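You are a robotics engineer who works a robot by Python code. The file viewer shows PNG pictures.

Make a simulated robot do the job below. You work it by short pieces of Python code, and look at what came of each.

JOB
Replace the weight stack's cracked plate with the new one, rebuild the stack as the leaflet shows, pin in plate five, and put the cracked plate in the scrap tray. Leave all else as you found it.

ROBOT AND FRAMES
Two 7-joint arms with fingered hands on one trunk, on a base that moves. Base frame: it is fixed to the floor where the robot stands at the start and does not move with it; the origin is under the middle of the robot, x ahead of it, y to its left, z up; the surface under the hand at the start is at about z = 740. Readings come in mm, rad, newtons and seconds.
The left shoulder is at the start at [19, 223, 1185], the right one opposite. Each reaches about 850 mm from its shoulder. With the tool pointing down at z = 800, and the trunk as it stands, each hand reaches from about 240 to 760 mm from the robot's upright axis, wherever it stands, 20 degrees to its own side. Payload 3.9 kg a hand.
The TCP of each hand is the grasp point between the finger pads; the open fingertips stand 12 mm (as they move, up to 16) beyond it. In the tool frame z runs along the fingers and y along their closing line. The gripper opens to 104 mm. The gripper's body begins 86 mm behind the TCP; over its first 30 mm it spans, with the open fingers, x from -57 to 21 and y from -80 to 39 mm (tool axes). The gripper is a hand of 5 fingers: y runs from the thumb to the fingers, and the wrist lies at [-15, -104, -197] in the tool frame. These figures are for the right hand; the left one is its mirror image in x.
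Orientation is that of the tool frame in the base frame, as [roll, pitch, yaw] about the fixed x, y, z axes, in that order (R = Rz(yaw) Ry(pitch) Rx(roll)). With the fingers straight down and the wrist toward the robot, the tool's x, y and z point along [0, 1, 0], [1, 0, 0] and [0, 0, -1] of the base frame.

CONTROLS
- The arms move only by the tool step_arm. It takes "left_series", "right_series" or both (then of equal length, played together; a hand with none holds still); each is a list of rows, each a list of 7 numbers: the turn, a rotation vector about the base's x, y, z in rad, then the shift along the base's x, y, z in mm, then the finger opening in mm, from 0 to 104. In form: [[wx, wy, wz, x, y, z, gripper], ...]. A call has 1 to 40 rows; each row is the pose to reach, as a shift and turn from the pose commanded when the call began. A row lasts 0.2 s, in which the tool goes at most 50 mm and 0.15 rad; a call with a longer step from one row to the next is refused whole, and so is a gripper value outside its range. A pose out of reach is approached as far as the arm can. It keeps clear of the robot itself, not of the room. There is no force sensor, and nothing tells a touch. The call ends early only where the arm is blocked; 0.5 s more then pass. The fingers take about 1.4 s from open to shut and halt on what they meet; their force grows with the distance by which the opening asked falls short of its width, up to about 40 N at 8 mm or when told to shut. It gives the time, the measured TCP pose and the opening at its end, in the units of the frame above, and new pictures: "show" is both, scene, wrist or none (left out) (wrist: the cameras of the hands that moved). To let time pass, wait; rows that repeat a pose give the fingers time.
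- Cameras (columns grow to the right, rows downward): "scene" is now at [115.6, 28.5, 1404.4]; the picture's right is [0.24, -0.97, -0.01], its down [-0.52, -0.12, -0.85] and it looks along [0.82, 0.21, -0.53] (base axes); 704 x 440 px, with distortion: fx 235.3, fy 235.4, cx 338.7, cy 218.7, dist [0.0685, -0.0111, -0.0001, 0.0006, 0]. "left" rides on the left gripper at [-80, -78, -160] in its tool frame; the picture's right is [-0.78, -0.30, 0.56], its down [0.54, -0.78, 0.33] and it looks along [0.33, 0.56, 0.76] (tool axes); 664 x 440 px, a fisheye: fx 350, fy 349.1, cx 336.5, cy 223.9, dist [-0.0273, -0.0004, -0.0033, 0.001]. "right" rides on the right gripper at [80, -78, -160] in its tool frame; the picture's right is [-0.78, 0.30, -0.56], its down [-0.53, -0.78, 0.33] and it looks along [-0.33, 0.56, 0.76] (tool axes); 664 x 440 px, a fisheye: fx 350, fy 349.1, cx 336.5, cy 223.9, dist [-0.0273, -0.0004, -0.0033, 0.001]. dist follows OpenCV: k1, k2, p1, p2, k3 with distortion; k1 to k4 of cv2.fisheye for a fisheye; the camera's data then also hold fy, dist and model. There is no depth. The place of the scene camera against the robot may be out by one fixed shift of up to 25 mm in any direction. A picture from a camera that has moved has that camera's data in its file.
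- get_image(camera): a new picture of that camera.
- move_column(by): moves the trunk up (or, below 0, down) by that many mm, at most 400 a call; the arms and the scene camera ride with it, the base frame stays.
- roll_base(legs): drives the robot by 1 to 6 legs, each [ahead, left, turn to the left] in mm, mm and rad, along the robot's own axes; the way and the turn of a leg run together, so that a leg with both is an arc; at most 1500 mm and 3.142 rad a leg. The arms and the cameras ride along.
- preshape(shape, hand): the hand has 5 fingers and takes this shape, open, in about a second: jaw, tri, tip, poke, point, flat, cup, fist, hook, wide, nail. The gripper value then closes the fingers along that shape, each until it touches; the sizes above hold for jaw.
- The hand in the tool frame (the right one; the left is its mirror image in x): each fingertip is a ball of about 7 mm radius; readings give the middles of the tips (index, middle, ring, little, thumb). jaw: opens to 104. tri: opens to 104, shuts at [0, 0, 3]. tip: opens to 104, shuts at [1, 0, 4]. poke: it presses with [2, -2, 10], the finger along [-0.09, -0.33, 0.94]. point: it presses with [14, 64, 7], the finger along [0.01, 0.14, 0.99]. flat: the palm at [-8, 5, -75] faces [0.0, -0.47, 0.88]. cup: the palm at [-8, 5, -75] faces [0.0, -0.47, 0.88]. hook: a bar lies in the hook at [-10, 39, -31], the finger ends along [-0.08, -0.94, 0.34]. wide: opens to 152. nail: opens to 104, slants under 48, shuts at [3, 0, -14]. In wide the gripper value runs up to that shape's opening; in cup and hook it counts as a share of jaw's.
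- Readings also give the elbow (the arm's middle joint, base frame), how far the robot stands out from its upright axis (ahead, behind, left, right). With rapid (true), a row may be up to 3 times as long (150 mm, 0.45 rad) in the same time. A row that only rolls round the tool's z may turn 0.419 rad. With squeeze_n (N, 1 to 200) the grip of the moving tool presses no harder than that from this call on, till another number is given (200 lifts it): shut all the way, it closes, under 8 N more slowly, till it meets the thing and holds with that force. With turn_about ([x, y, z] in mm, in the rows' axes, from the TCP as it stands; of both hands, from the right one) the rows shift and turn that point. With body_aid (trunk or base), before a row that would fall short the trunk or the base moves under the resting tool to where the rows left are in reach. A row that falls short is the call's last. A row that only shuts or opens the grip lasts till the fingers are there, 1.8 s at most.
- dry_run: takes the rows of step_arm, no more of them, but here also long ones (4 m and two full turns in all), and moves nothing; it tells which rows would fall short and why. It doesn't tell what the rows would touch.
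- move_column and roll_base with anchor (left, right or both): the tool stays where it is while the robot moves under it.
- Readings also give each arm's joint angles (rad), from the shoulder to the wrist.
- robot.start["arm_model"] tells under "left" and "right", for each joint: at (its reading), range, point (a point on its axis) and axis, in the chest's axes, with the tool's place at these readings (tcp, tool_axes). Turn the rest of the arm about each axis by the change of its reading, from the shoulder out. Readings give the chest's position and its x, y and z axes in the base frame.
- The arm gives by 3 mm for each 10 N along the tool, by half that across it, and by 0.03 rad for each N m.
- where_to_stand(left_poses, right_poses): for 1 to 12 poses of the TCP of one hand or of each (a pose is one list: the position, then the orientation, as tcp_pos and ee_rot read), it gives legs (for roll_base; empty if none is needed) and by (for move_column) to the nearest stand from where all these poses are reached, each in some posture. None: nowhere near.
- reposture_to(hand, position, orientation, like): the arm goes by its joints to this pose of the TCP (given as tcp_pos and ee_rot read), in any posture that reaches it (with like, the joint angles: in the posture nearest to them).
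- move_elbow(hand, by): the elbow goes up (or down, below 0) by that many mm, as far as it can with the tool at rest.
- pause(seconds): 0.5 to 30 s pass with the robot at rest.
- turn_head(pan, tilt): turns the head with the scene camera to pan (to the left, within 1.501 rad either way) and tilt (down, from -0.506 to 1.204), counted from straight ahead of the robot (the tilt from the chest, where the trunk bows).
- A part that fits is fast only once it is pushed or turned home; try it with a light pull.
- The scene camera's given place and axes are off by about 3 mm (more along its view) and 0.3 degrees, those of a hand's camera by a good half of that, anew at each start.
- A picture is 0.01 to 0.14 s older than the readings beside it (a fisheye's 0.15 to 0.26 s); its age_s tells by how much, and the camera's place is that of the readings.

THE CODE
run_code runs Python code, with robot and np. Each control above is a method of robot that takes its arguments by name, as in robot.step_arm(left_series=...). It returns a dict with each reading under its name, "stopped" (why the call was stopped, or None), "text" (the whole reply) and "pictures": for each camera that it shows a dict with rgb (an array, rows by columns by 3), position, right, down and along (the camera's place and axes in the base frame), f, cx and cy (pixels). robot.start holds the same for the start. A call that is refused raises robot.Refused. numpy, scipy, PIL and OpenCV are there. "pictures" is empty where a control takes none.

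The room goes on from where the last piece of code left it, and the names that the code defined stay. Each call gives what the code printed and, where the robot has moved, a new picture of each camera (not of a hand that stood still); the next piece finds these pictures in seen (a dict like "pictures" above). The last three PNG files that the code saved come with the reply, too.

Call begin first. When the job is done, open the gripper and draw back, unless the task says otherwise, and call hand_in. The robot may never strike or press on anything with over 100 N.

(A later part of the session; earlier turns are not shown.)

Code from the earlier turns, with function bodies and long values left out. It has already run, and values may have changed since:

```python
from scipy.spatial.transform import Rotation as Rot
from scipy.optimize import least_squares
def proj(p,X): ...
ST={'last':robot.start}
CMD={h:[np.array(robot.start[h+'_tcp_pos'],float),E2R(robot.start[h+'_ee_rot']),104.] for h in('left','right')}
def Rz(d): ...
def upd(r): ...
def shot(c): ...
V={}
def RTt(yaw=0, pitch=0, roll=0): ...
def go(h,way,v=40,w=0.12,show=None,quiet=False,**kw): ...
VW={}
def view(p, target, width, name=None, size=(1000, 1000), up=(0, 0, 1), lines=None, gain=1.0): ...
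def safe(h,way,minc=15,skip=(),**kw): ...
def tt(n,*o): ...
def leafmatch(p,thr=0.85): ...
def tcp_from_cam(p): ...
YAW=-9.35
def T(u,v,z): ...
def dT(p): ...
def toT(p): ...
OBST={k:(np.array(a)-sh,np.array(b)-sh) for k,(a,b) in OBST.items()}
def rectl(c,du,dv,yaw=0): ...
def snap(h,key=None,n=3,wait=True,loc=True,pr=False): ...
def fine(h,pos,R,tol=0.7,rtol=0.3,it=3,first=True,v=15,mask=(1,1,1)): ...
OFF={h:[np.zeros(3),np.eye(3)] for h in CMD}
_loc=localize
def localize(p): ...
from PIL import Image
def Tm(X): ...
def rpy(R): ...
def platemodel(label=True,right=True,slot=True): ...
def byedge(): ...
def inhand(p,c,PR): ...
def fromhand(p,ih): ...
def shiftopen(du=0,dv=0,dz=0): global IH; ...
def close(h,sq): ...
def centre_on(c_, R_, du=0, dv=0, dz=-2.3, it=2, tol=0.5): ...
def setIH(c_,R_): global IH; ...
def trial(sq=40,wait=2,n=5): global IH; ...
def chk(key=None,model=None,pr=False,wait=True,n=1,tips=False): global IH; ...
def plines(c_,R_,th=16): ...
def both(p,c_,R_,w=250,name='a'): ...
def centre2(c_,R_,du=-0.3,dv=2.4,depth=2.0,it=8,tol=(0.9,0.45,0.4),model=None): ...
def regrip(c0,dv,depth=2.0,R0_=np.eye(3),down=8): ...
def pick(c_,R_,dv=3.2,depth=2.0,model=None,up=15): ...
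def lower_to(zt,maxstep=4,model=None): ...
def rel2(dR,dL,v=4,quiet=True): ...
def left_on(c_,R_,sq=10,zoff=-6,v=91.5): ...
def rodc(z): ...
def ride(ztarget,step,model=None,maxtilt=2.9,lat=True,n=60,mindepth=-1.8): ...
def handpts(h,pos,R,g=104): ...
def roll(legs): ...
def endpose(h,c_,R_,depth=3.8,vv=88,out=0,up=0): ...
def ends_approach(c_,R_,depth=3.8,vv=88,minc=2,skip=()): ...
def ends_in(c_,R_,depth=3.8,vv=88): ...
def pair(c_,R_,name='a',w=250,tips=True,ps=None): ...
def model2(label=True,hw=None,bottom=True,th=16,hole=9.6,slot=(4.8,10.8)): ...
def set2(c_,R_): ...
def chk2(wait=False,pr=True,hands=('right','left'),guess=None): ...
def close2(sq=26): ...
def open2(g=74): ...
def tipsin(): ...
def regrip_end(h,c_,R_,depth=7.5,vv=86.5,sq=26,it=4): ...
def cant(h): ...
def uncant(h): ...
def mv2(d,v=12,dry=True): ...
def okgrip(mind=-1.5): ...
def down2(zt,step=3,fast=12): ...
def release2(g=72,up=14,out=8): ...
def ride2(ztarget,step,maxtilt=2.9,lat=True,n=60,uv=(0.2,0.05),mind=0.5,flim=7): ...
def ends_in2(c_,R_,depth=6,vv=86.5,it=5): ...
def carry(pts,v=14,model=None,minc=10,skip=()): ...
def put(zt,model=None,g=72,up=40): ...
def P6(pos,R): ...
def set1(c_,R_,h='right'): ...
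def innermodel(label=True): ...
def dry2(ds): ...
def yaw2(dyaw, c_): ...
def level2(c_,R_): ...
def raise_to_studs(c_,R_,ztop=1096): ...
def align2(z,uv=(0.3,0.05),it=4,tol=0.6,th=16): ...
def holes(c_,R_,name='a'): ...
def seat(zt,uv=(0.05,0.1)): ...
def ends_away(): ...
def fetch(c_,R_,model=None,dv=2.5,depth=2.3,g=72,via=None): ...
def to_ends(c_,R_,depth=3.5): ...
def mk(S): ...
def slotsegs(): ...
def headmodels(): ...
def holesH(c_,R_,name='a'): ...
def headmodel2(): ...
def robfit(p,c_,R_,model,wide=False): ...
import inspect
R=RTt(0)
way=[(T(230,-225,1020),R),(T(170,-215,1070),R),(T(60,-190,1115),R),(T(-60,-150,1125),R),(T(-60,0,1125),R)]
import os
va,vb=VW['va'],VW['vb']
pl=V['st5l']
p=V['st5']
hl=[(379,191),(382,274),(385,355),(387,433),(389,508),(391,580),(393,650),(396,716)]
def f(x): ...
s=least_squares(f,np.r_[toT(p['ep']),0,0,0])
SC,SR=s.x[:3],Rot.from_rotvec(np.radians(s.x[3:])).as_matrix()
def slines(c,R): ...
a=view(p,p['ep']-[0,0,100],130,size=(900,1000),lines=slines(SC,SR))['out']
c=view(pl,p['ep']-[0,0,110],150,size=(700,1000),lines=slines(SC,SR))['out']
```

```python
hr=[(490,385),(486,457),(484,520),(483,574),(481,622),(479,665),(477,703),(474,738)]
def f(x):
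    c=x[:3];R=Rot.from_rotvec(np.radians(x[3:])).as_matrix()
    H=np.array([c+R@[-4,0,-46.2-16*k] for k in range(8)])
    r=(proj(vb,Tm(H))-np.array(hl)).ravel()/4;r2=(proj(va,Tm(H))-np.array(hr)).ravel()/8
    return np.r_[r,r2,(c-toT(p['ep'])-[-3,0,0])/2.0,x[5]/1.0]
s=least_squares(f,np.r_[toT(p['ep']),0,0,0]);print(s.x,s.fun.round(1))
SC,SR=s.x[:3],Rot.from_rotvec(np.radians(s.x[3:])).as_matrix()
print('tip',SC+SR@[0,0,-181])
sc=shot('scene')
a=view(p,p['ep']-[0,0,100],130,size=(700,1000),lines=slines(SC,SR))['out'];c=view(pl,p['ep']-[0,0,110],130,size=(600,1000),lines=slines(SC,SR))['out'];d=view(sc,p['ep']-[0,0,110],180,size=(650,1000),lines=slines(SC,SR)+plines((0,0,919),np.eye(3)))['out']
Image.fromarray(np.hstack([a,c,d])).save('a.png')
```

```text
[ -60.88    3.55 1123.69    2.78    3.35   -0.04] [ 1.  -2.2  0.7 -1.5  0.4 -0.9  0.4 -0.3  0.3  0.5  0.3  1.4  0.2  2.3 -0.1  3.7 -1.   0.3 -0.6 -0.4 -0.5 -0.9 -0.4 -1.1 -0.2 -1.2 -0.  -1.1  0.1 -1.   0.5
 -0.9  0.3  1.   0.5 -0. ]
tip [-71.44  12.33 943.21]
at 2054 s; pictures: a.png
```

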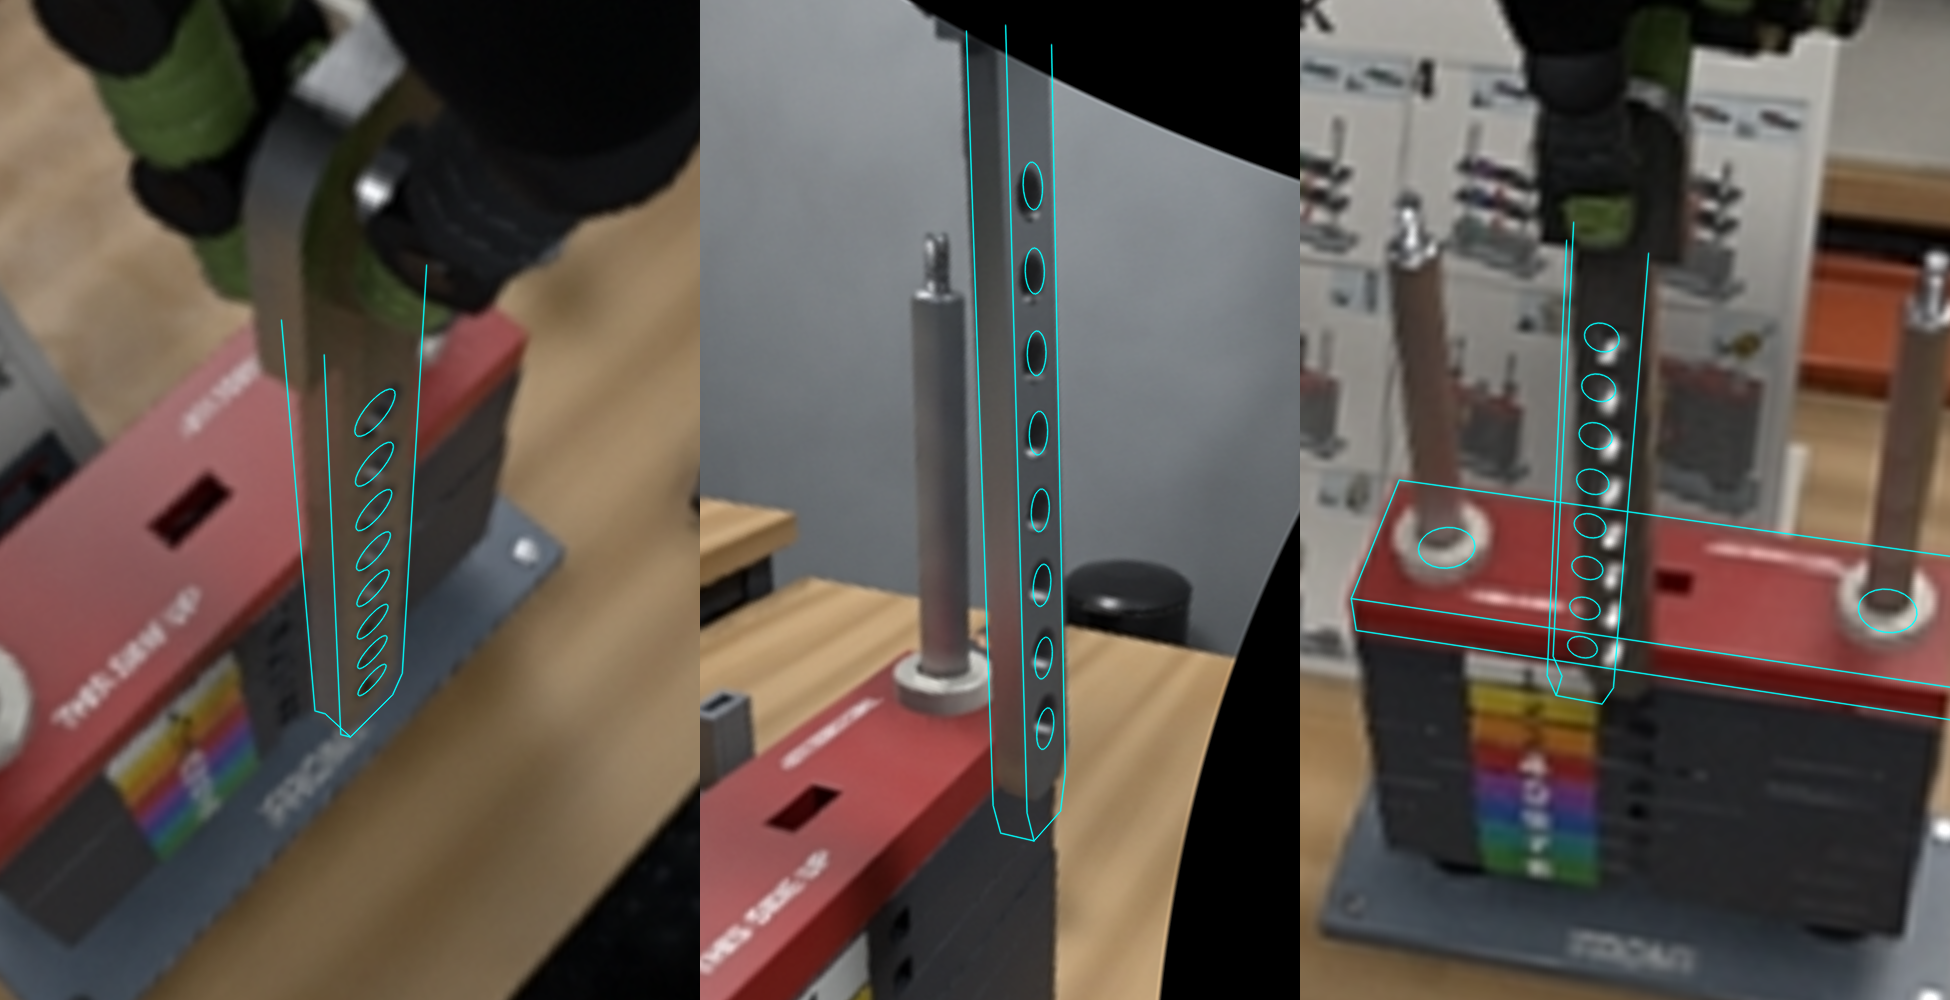

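```python
p0=V['stem_inhand']
c0=toT(p0['ep']);print(c0,toT(p0['position']),toT(p['position']),toT(pl['position']),toT(sc['position']))
S1=(np.array([-60.2,1.23,1122.44]),Rot.from_rotvec(np.radians([0.73,2.03,0.13])).as_matrix())
rods=[[T(0,s,927),T(0,s,1064)] for s in (75,-75)]
slot=[rectl((0,0,919.2),9.6,21.6)]
a=view(p0,p0['ep']-[0,0,100],130,size=(650,900),lines=slines(c0,np.eye(3))+plines((0,0,919),np.eye(3))+slot)['out']
b=view(p,p['ep']-[0,0,100],130,size=(650,900),lines=slines(toT(p['ep']),np.eye(3))+plines((0,0,919),np.eye(3))+slot)['out']
c=view(pl,p['ep']-[0,0,110],130,size=(650,900),lines=slines(toT(p['ep']),np.eye(3))+plines((0,0,919),np.eye(3))+rods+slot)['out']
Image.fromarray(np.hstack([a,b,c])).save('a.png')
```

```text
[  -1.37    2.09 1103.67] [ -78.87   82.97 1263.95] [-135.72   82.21 1283.2 ] [-158.14  198.72 1076.28] [-411.89  -67.41 1370.67]
at 2054 s; pictures: a.png
```

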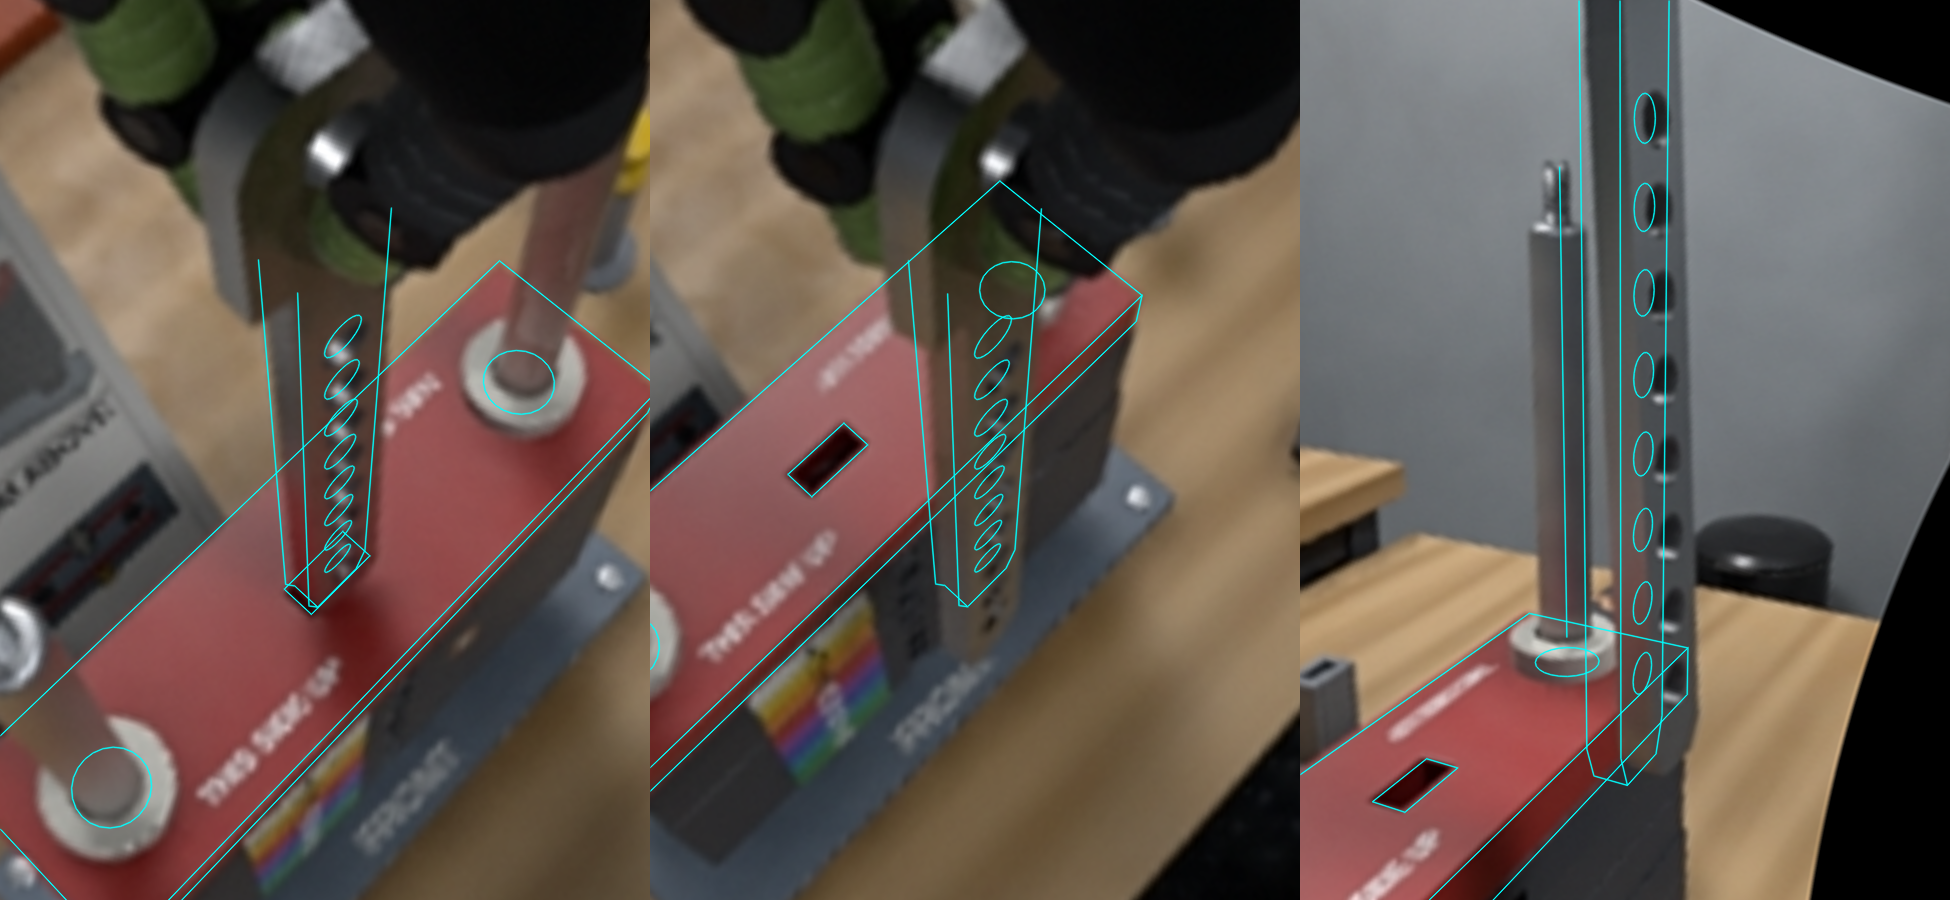

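```python
p=snap('right','st6',pr=True);pl=snap('left','st6l',pr=True);sc=shot('scene')
b=view(p,p['ep']-[0,0,100],130,size=(650,900),lines=slines(*S1)+slot)
c=view(pl,p['ep']-[0,0,110],130,size=(650,900),lines=slines(*S1)+rods+slot)
d=view(sc,p['ep']-[0,0,110],180,size=(650,900),lines=slines(*S1)+plines((0,0,919),np.eye(3)))
Image.fromarray(np.hstack([b['out'],c['out'],d['out']])).save('a.png')
```

```text
Traceback (most recent call last):
  File "code62", line 4, in localize
    q,k,m=_loc(p)
          ~~~~^^^
  File "code26", line 26, in localize
    lm,_=leafmatch(p,0.85);ids=list(lm)
         ~~~~~~~~~^^^^^^^^
  File "code23", line 16, in leafmatch
    pad=40;im=gray(rect(p,TL-(lex+ley)*pad/SC,lex,ley,420+2*pad/SC,300+2*pad/SC,SC));out={};ds=[]
                   ~~~~^^^^^^^^^^^^^^^^^^^^^^^^^^^^^^^^^^^^^^^^^^^^^^^^^^^^^^^^^^^^
  File "code8", line 3, in rect
    xs,ys=np.meshgrid((np.arange(int(w*s))+.5)/s,(np.arange(int(h*s))+.5)/s)
                                 ~~~^^^^^
TypeError: only length-1 arrays can be converted to Python scalars
at 2054 s; pictures: scene
```

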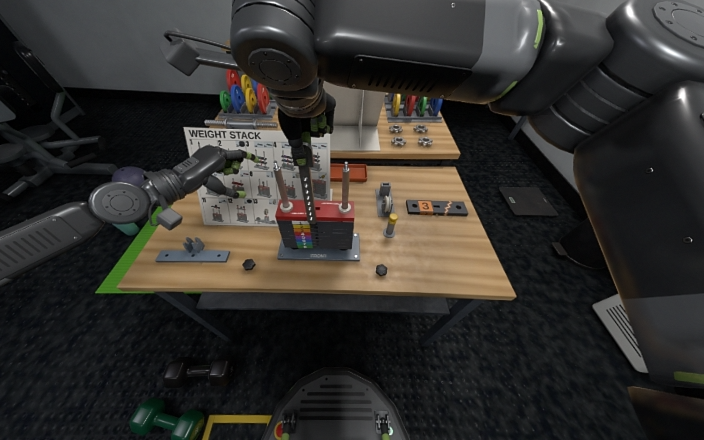

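```python
import types,dis
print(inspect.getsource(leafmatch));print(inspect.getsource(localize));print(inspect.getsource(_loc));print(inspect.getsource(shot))
def gnames(co):
    s_={i.argval for i in dis.get_instructions(co) if i.opname=='LOAD_GLOBAL'}
    for k in co.co_consts:
        if isinstance(k,types.CodeType): s_|=gnames(k)
    return s_
USED={}
for n_,f_ in list(globals().items()):
    if isinstance(f_,types.FunctionType) and f_.__code__.co_filename.startswith('code'):
        for g_ in gnames(f_.__code__): USED.setdefault(g_,[]).append(n_)
print({k:v for k,v in USED.items() if k in 'SC SR a b c d f s L R p pl sc va vb hl hr S1 rods slot c0 p0 way ok n P h os'.split()})
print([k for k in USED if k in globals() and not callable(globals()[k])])
```

```text
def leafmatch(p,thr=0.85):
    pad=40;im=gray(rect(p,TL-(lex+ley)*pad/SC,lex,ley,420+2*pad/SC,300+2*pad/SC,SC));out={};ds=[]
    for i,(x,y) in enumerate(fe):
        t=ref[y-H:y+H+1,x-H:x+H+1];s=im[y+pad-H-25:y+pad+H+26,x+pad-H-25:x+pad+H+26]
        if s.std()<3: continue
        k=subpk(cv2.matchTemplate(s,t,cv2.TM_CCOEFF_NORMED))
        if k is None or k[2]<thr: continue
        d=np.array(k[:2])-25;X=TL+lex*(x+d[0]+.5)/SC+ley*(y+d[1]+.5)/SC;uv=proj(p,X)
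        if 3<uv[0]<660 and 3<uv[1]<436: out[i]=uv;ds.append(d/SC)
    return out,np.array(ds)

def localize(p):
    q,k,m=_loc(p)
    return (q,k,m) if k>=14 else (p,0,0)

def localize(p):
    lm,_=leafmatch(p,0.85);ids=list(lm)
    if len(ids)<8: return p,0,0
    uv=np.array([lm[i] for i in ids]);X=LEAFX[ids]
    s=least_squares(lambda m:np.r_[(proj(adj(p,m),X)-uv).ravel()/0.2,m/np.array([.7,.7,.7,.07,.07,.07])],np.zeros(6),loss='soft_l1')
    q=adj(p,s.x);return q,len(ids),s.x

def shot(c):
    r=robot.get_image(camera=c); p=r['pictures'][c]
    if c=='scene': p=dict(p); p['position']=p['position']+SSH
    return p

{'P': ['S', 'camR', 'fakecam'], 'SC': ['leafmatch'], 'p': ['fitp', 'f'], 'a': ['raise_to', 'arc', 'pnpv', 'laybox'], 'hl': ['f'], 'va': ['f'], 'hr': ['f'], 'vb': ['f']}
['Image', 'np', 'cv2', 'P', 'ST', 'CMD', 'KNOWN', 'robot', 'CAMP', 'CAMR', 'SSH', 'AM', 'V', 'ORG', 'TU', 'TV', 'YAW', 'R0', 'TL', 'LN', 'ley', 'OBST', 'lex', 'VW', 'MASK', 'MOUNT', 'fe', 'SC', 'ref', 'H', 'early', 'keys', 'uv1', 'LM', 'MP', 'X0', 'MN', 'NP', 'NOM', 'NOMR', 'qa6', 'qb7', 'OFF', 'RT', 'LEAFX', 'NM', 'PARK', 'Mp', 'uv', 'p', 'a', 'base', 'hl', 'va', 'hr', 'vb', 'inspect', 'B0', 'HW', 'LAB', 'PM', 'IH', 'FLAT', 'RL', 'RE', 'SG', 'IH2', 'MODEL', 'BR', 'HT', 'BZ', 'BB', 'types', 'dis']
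at 2054 s; pictures: none, as the robot has not moved
```

```python
SC=2.5;P=robot.start['pictures']
p=snap('right','st6',pr=True);pl=snap('left','st6l',pr=True);sc=shot('scene')
b=view(p,p['ep']-[0,0,100],130,size=(650,900),lines=slines(*S1)+slot)
c=view(pl,p['ep']-[0,0,110],130,size=(650,900),lines=slines(*S1)+rods+slot)
d=view(sc,p['ep']-[0,0,110],180,size=(650,900),lines=slines(*S1)+plines((0,0,919),np.eye(3)))
Image.fromarray(np.hstack([b['out'],c['out'],d['out']])).save('a.png')
```

```text
snap right feat 90 cam [ -58.58    1.78 1122.92] read [ -57.93    0.44 1121.5 ] cmd [ -60.   -0. 1125.]
 snap left feat 54 cam [  19.16  154.04 1007.55] read [  19.83  153.51 1008.3 ] cmd [  17.89  151.68 1008.43]
at 2055 s; pictures: scene, a.png
```

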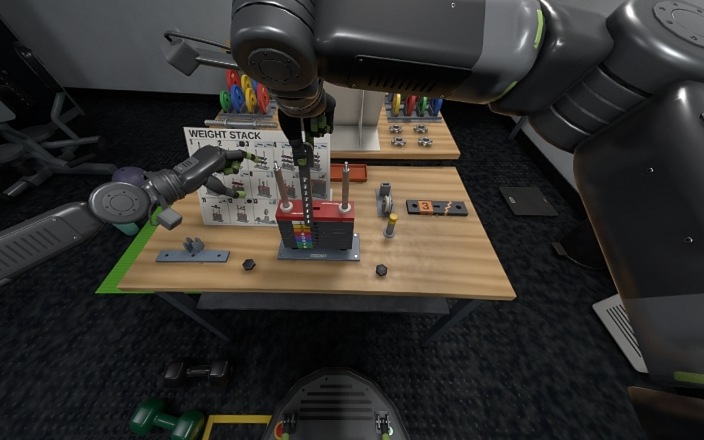

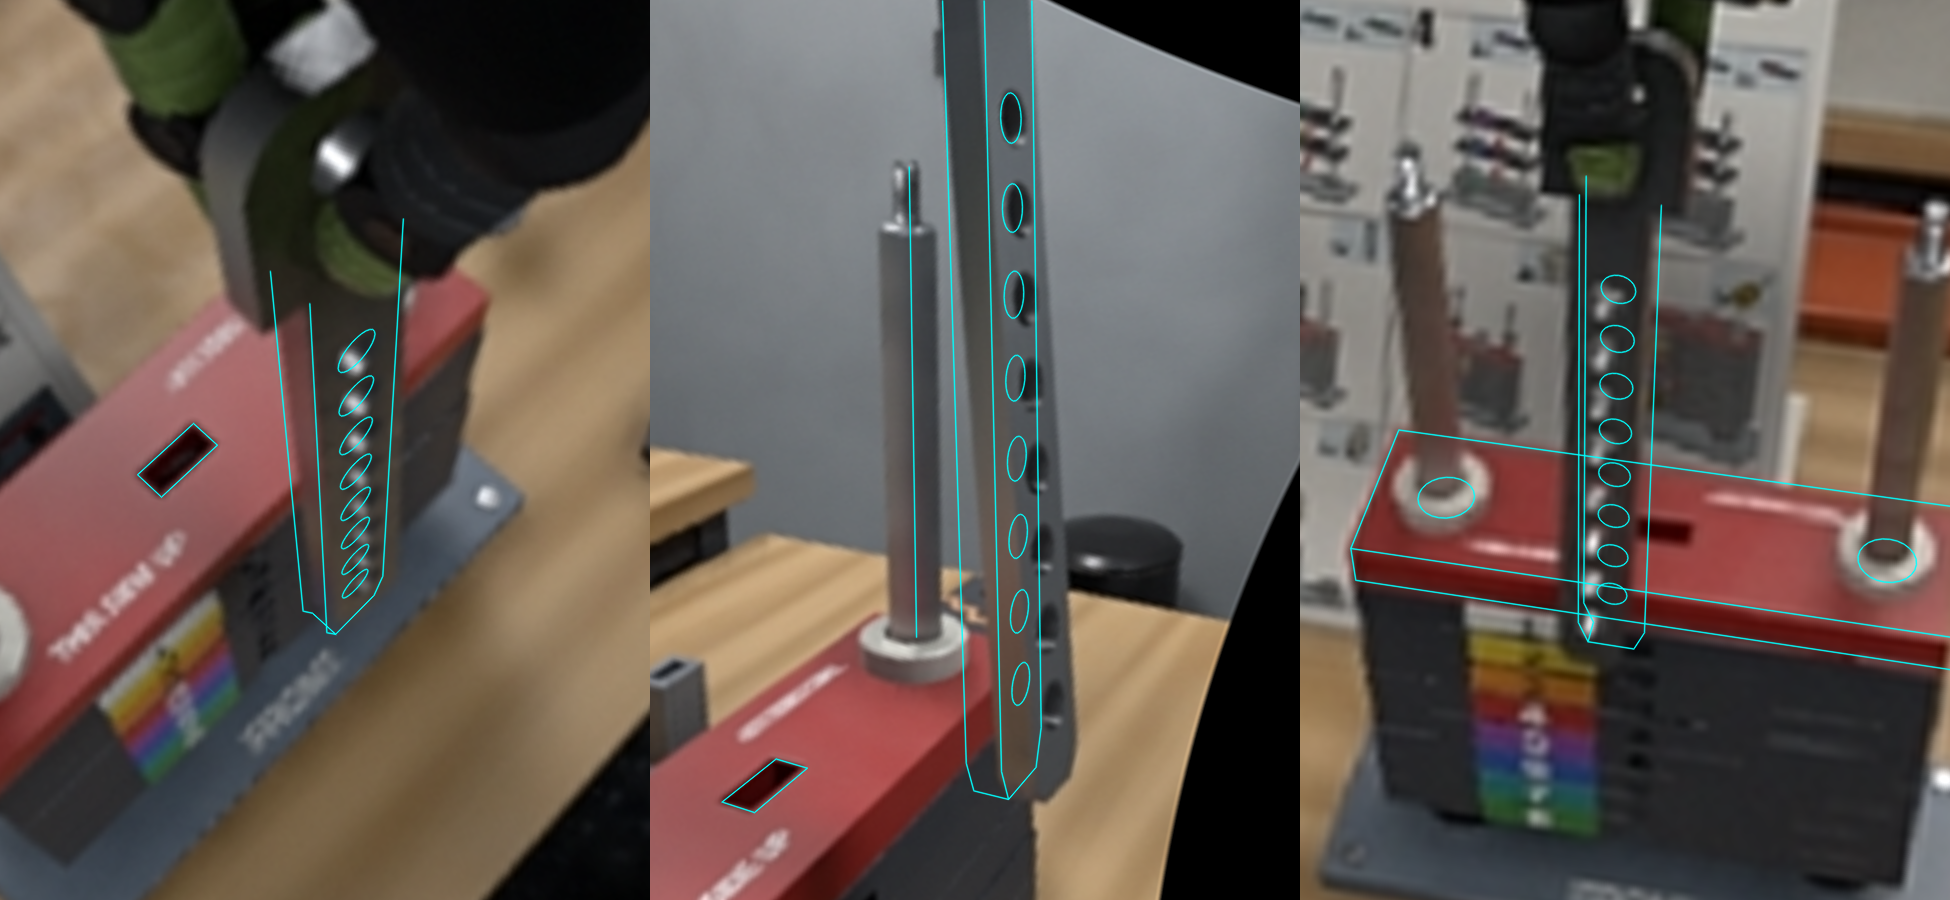

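```python
ims=[]
for i in range(8):
    upd(robot.pause(seconds=0.65 if i else 4))
    q=snap('right',n=1,wait=False)
    ims.append(view(q,q['ep']-[0,0,100],48,size=(240,900),lines=slines(toT(q['ep']),np.eye(3)))['out'])
print(ST['last']['clock'],ST['last']['right_grip_width'],ST['last']['right_fingertips'])
Image.fromarray(np.hstack(ims)).save('a.png')
```

```text
2064.2 0.1 [[11.1, 4.9, 5.2], [-6.2, 6.5, 3.7], [-24.9, -5.9, -66.1], [-37.1, -5.3, -71.2], [2.1, -12.1, 2.7]]
at 2064 s; pictures: scene, a.png
```

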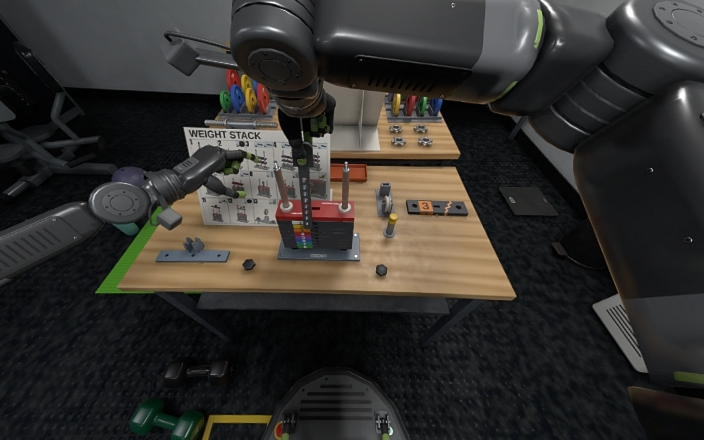

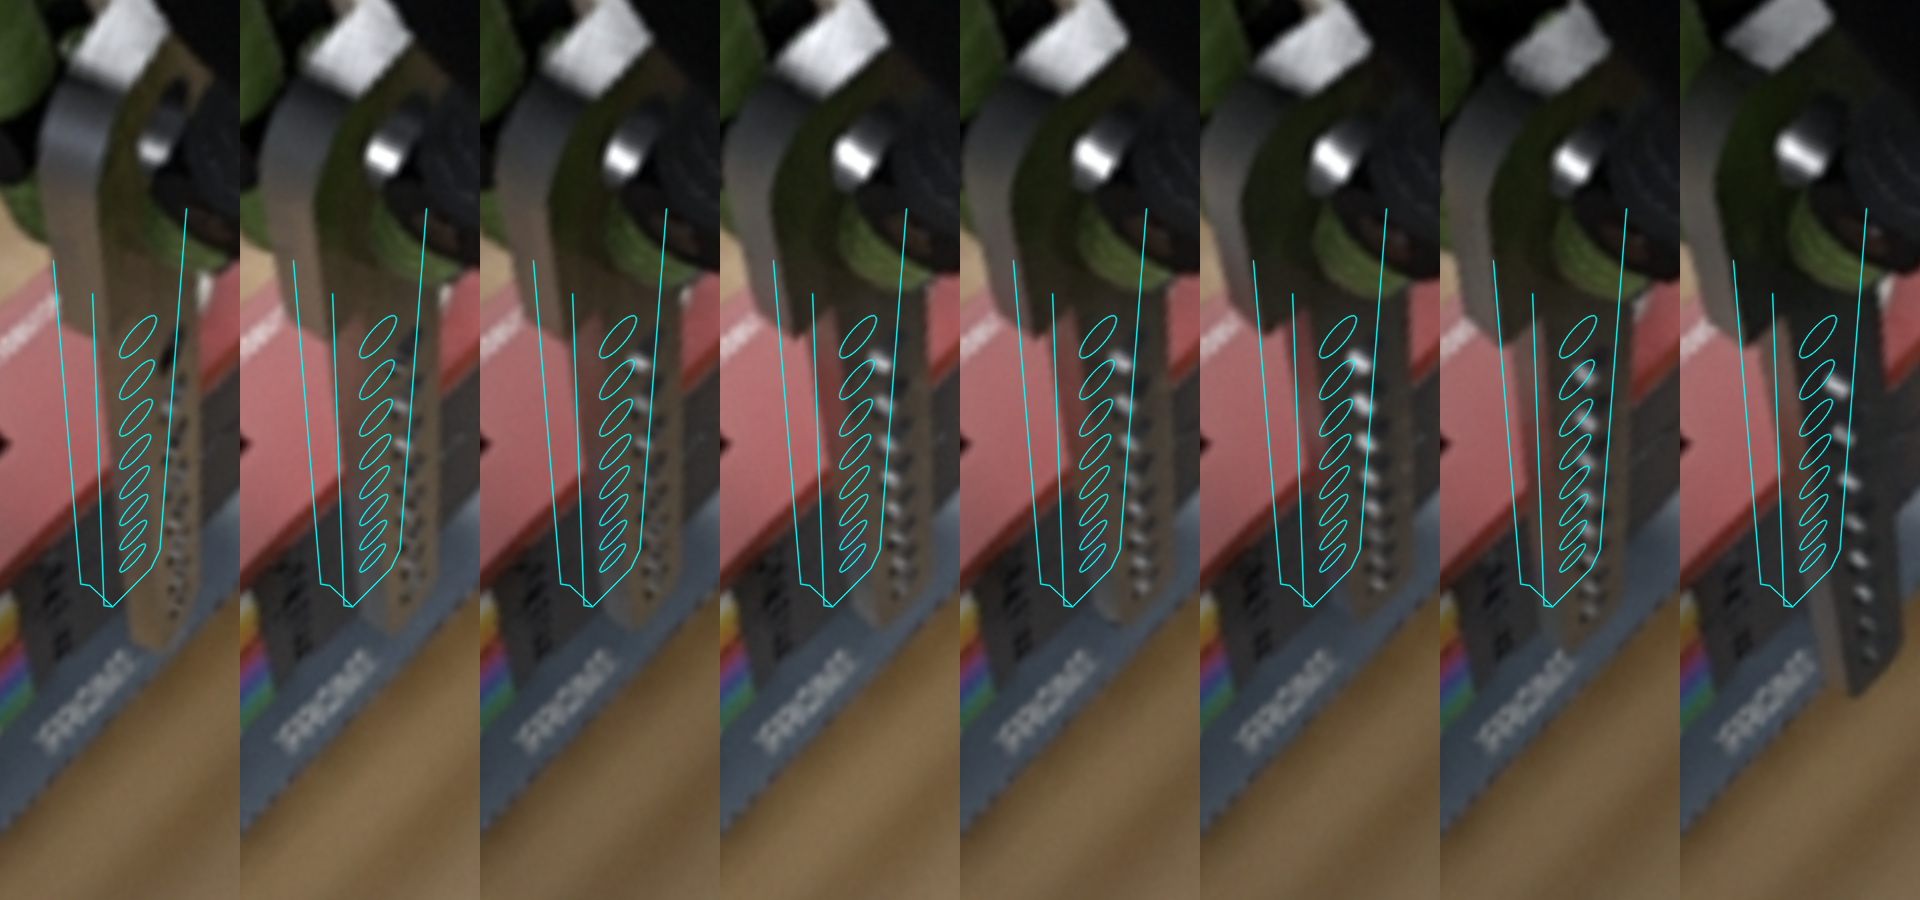

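```python
def watch(n=8,dt=0.55,first=1.0):
    ims=[]
    for i in range(n):
        upd(robot.pause(seconds=dt if i else first))
        q=snap('right',n=1,wait=False,loc=False);print(ST['last']['clock'],ST['last']['right_grip_width'],q['tips'][[0,1,4]].tolist())
        ims.append(view(q,q['ep']-[0,0,100],48,size=(240,900),lines=slines(toT(tcp_from_cam(q)[0]),np.eye(3)))['out'])
    Image.fromarray(np.hstack(ims)).save('a.png')
upd(robot.step_arm(right_series=[[0.]*7],squeeze_n=12))
watch(6)
```

```text
2066.0 2.0 [[10.1, 4.4, 3.7], [-9.3, 5.1, 3.5], [1.2, -11.6, 3.2]]
2066.6 2.0 [[10.1, 4.4, 3.7], [-9.3, 5.1, 3.5], [1.2, -11.6, 3.2]]
2067.2 2.0 [[10.1, 4.4, 3.7], [-9.3, 5.1, 3.5], [1.2, -11.6, 3.2]]
2067.8 2.3 [[10.1, 4.4, 3.7], [-9.3, 5.1, 3.5], [0.3, -12.2, 3.0]]
2068.4 2.3 [[10.1, 4.4, 3.7], [-9.3, 5.1, 3.5], [0.3, -12.2, 3.0]]
2069.0 2.3 [[10.1, 4.4, 3.7], [-9.3, 5.1, 3.5], [0.3, -12.2, 3.0]]
at 2069 s; pictures: scene, a.png
```

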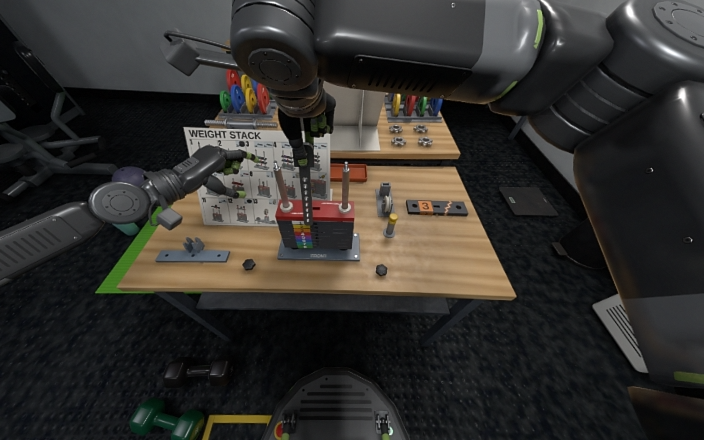

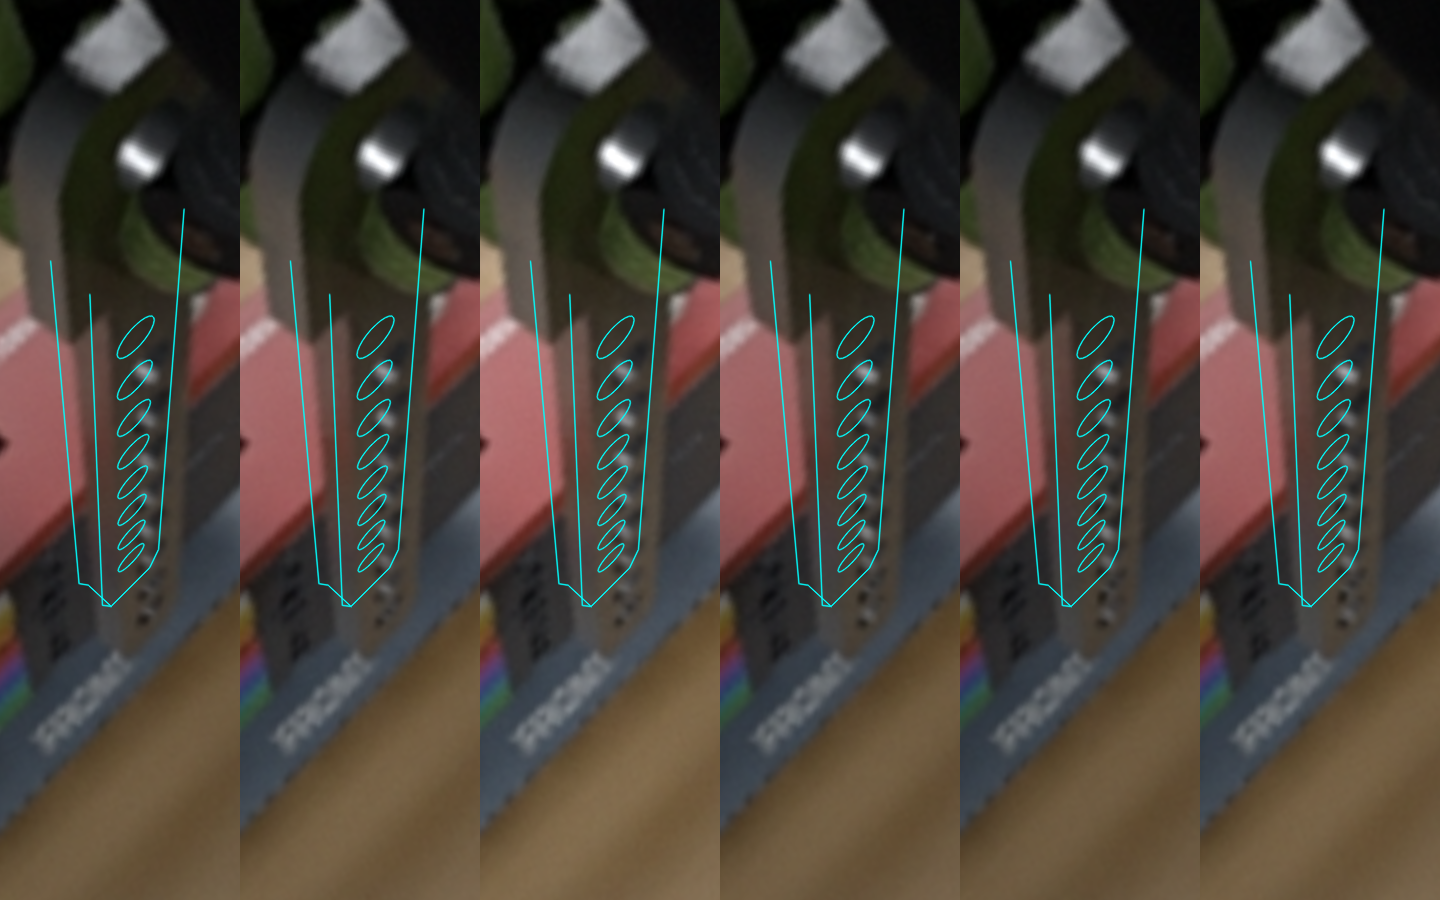

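```python
p=snap('right','st6',pr=True);pl=snap('left','st6l',pr=True);sc=shot('scene')
S2=(np.array([-61.5,2.0,1122.5]),Rot.from_rotvec(np.radians([1.7,3.7,0])).as_matrix())
def stemshow(S,tgt=None):
    tg=p['ep']-[0,0,100] if tgt is None else tgt
    b=view(p,tg,110,size=(650,1000),lines=slines(*S)+slot)
    c=view(pl,tg-[0,0,15],110,size=(650,1000),lines=slines(*S)+rods+slot)
    d=view(sc,tg,130,size=(650,1000),lines=slines(*S)+plines((0,0,919),np.eye(3)))
    Image.fromarray(np.hstack([b['out'],c['out'],d['out']])).save('a.png');return b,c,d
vws=stemshow(S2)
```

```text
snap right feat 90 cam [ -58.6     1.87 1122.95] read [ -57.93    0.44 1121.5 ] cmd [ -60.   -0. 1125.]
 snap left feat 54 cam [  19.16  154.03 1007.54] read [  19.83  153.51 1008.3 ] cmd [  17.89  151.68 1008.43]
at 2070 s; pictures: scene, a.png
```

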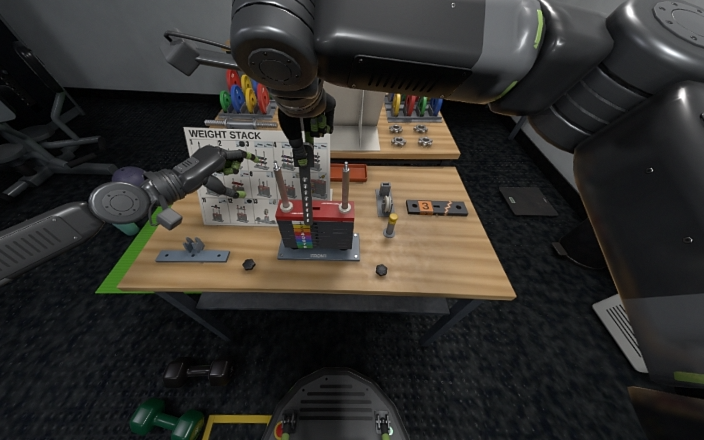

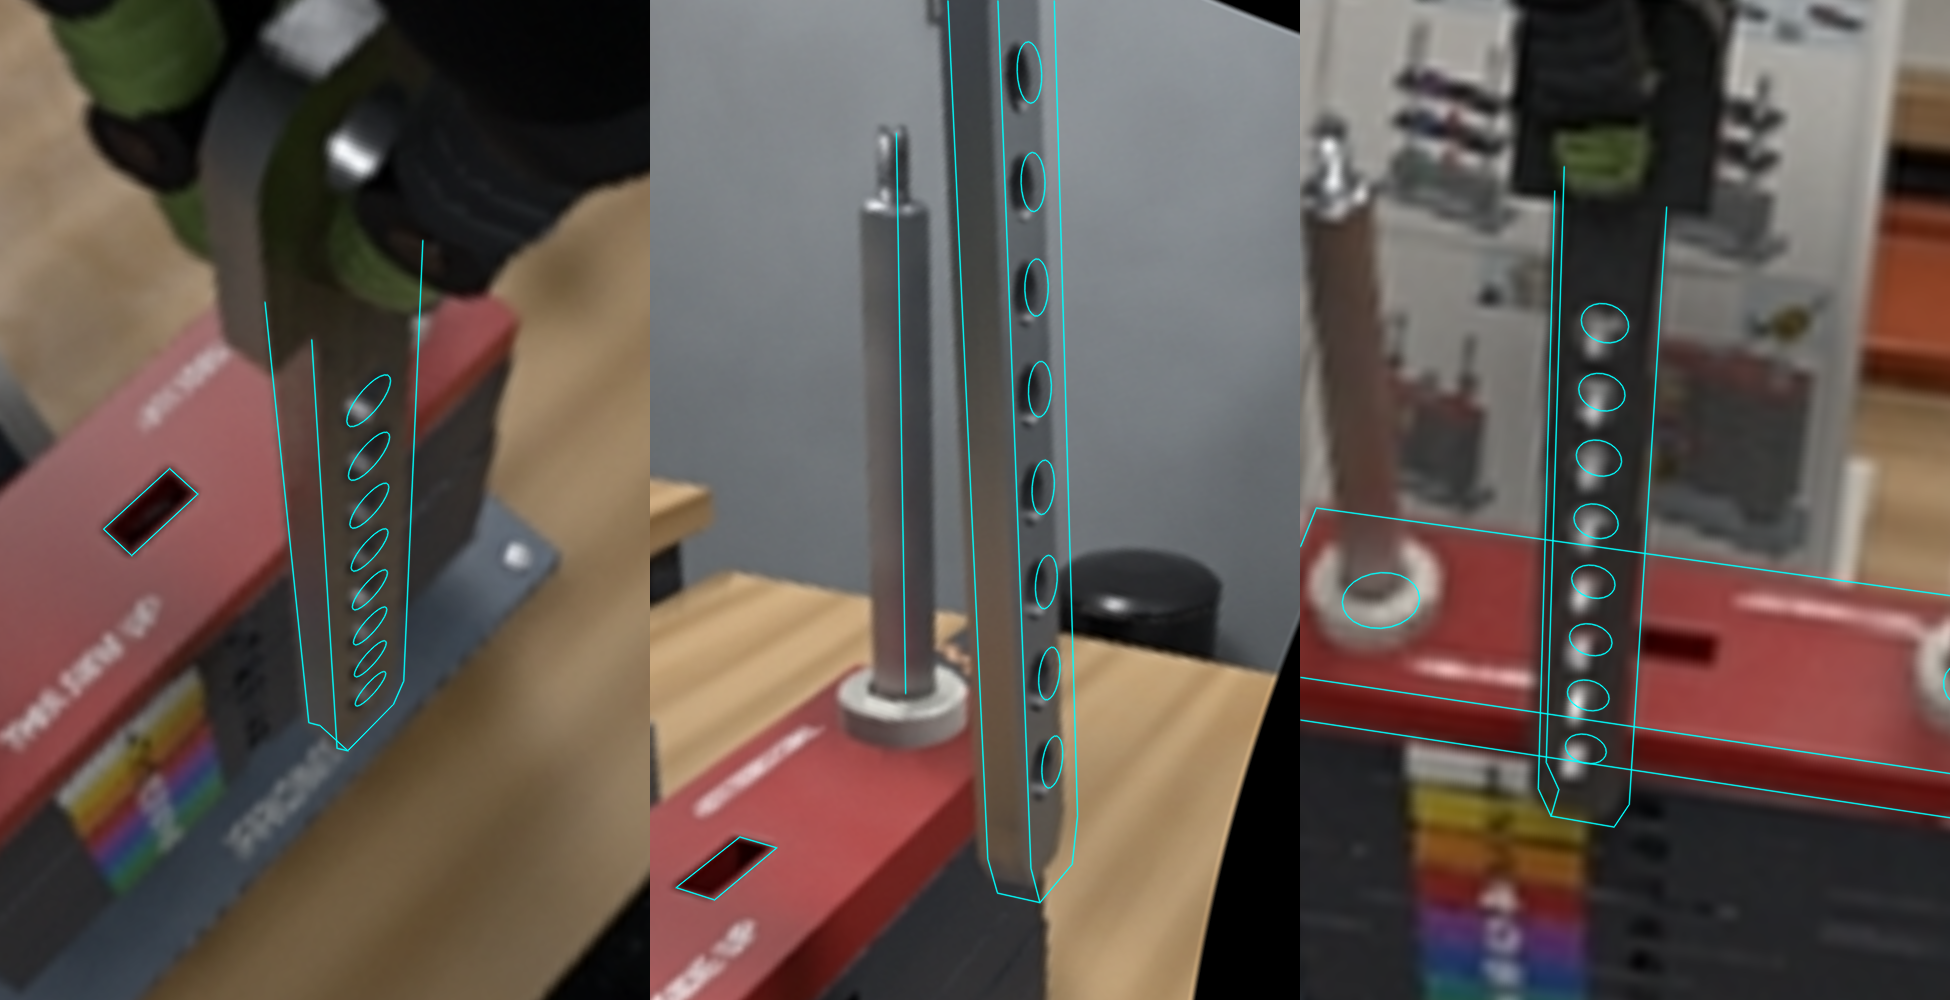

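```python
def slines(c,R):
    g=lambda X:list(Tm(c+np.array(X,float)@R.T));L=[]
    L.append(g([(-4,10,-19),(-4,10,-171),(-4,7,-178.5),(-4,-7,-178.5),(-4,-10,-171),(-4,-10,-19)]))
    L.append(g([(4,10,-19),(4,10,-171),(4,7,-178.5),(-4,7,-178.5)]))
    for k in range(8):
        t=np.linspace(0,2*np.pi,25);L.append(g(np.c_[-4+0*t,4.4*np.cos(t),-46.2-16*k+4.4*np.sin(t)]))
    return L
S2=(np.array([-61.0,2.0,1122.5]),Rot.from_rotvec(np.radians([1.7,3.6,0])).as_matrix())
SIH=inhand(p,*S2)
RS=Rz(YAW)@S2[1].T@Rz(-YAW)@p['eR']
off=toT(tcp_from_cam(p)[0])-S2[0];off=S2[1].T@off;print(off)
go('right',[(CMD['right'][0],RS)],w=0.02,quiet=True)
go('right',[(T(*(np.array([0,0,1118])+off)),RS)],v=10,quiet=True)
OFF['right']=[np.zeros(3),np.eye(3)]
fine('right',T(*(np.array([0,0,1106])+off)),RS,v=4,it=2)
upd(robot.pause(seconds=1.5))
def stemlook(tg=(0,0,940),w=70):
    global p,pl,sc
    p=snap('right','st7',pr=True);pl=snap('left','st7l',wait=False);sc=shot('scene');S=fromhand(p,SIH);print('pred',S[0],rpy(S[1]),'tip',S[0]+S[1]@[0,0,-178.5])
    ims=[view(q,T(*tg),w,size=(650,1000),lines=slines(*S)+slot)['out'] for q in (p,pl,sc)]
    Image.fromarray(np.hstack(ims)).save('a.png')
stemlook((0,0,950))
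```

```text
[ 2.37 -0.12  0.61]
 fine right feat 106 err [ 0.04  1.59 -0.31] rot [ 0.23  0.07 -0.03]
 fine right feat 106 err [-0.51  0.63  0.03] rot [ 0.24  0.05 -0.02]
 snap right feat 106 cam [   1.7     1.15 1106.91] read [   2.59   -0.95 1106.1 ] cmd [   2.33   -1.47 1106.87]
pred [  -0.67    1.27 1106.3 ] [ 0.21  0.08 -0.  ] tip [ -0.94   1.94 927.82]
at 2078 s; pictures: scene, right, a.png
```

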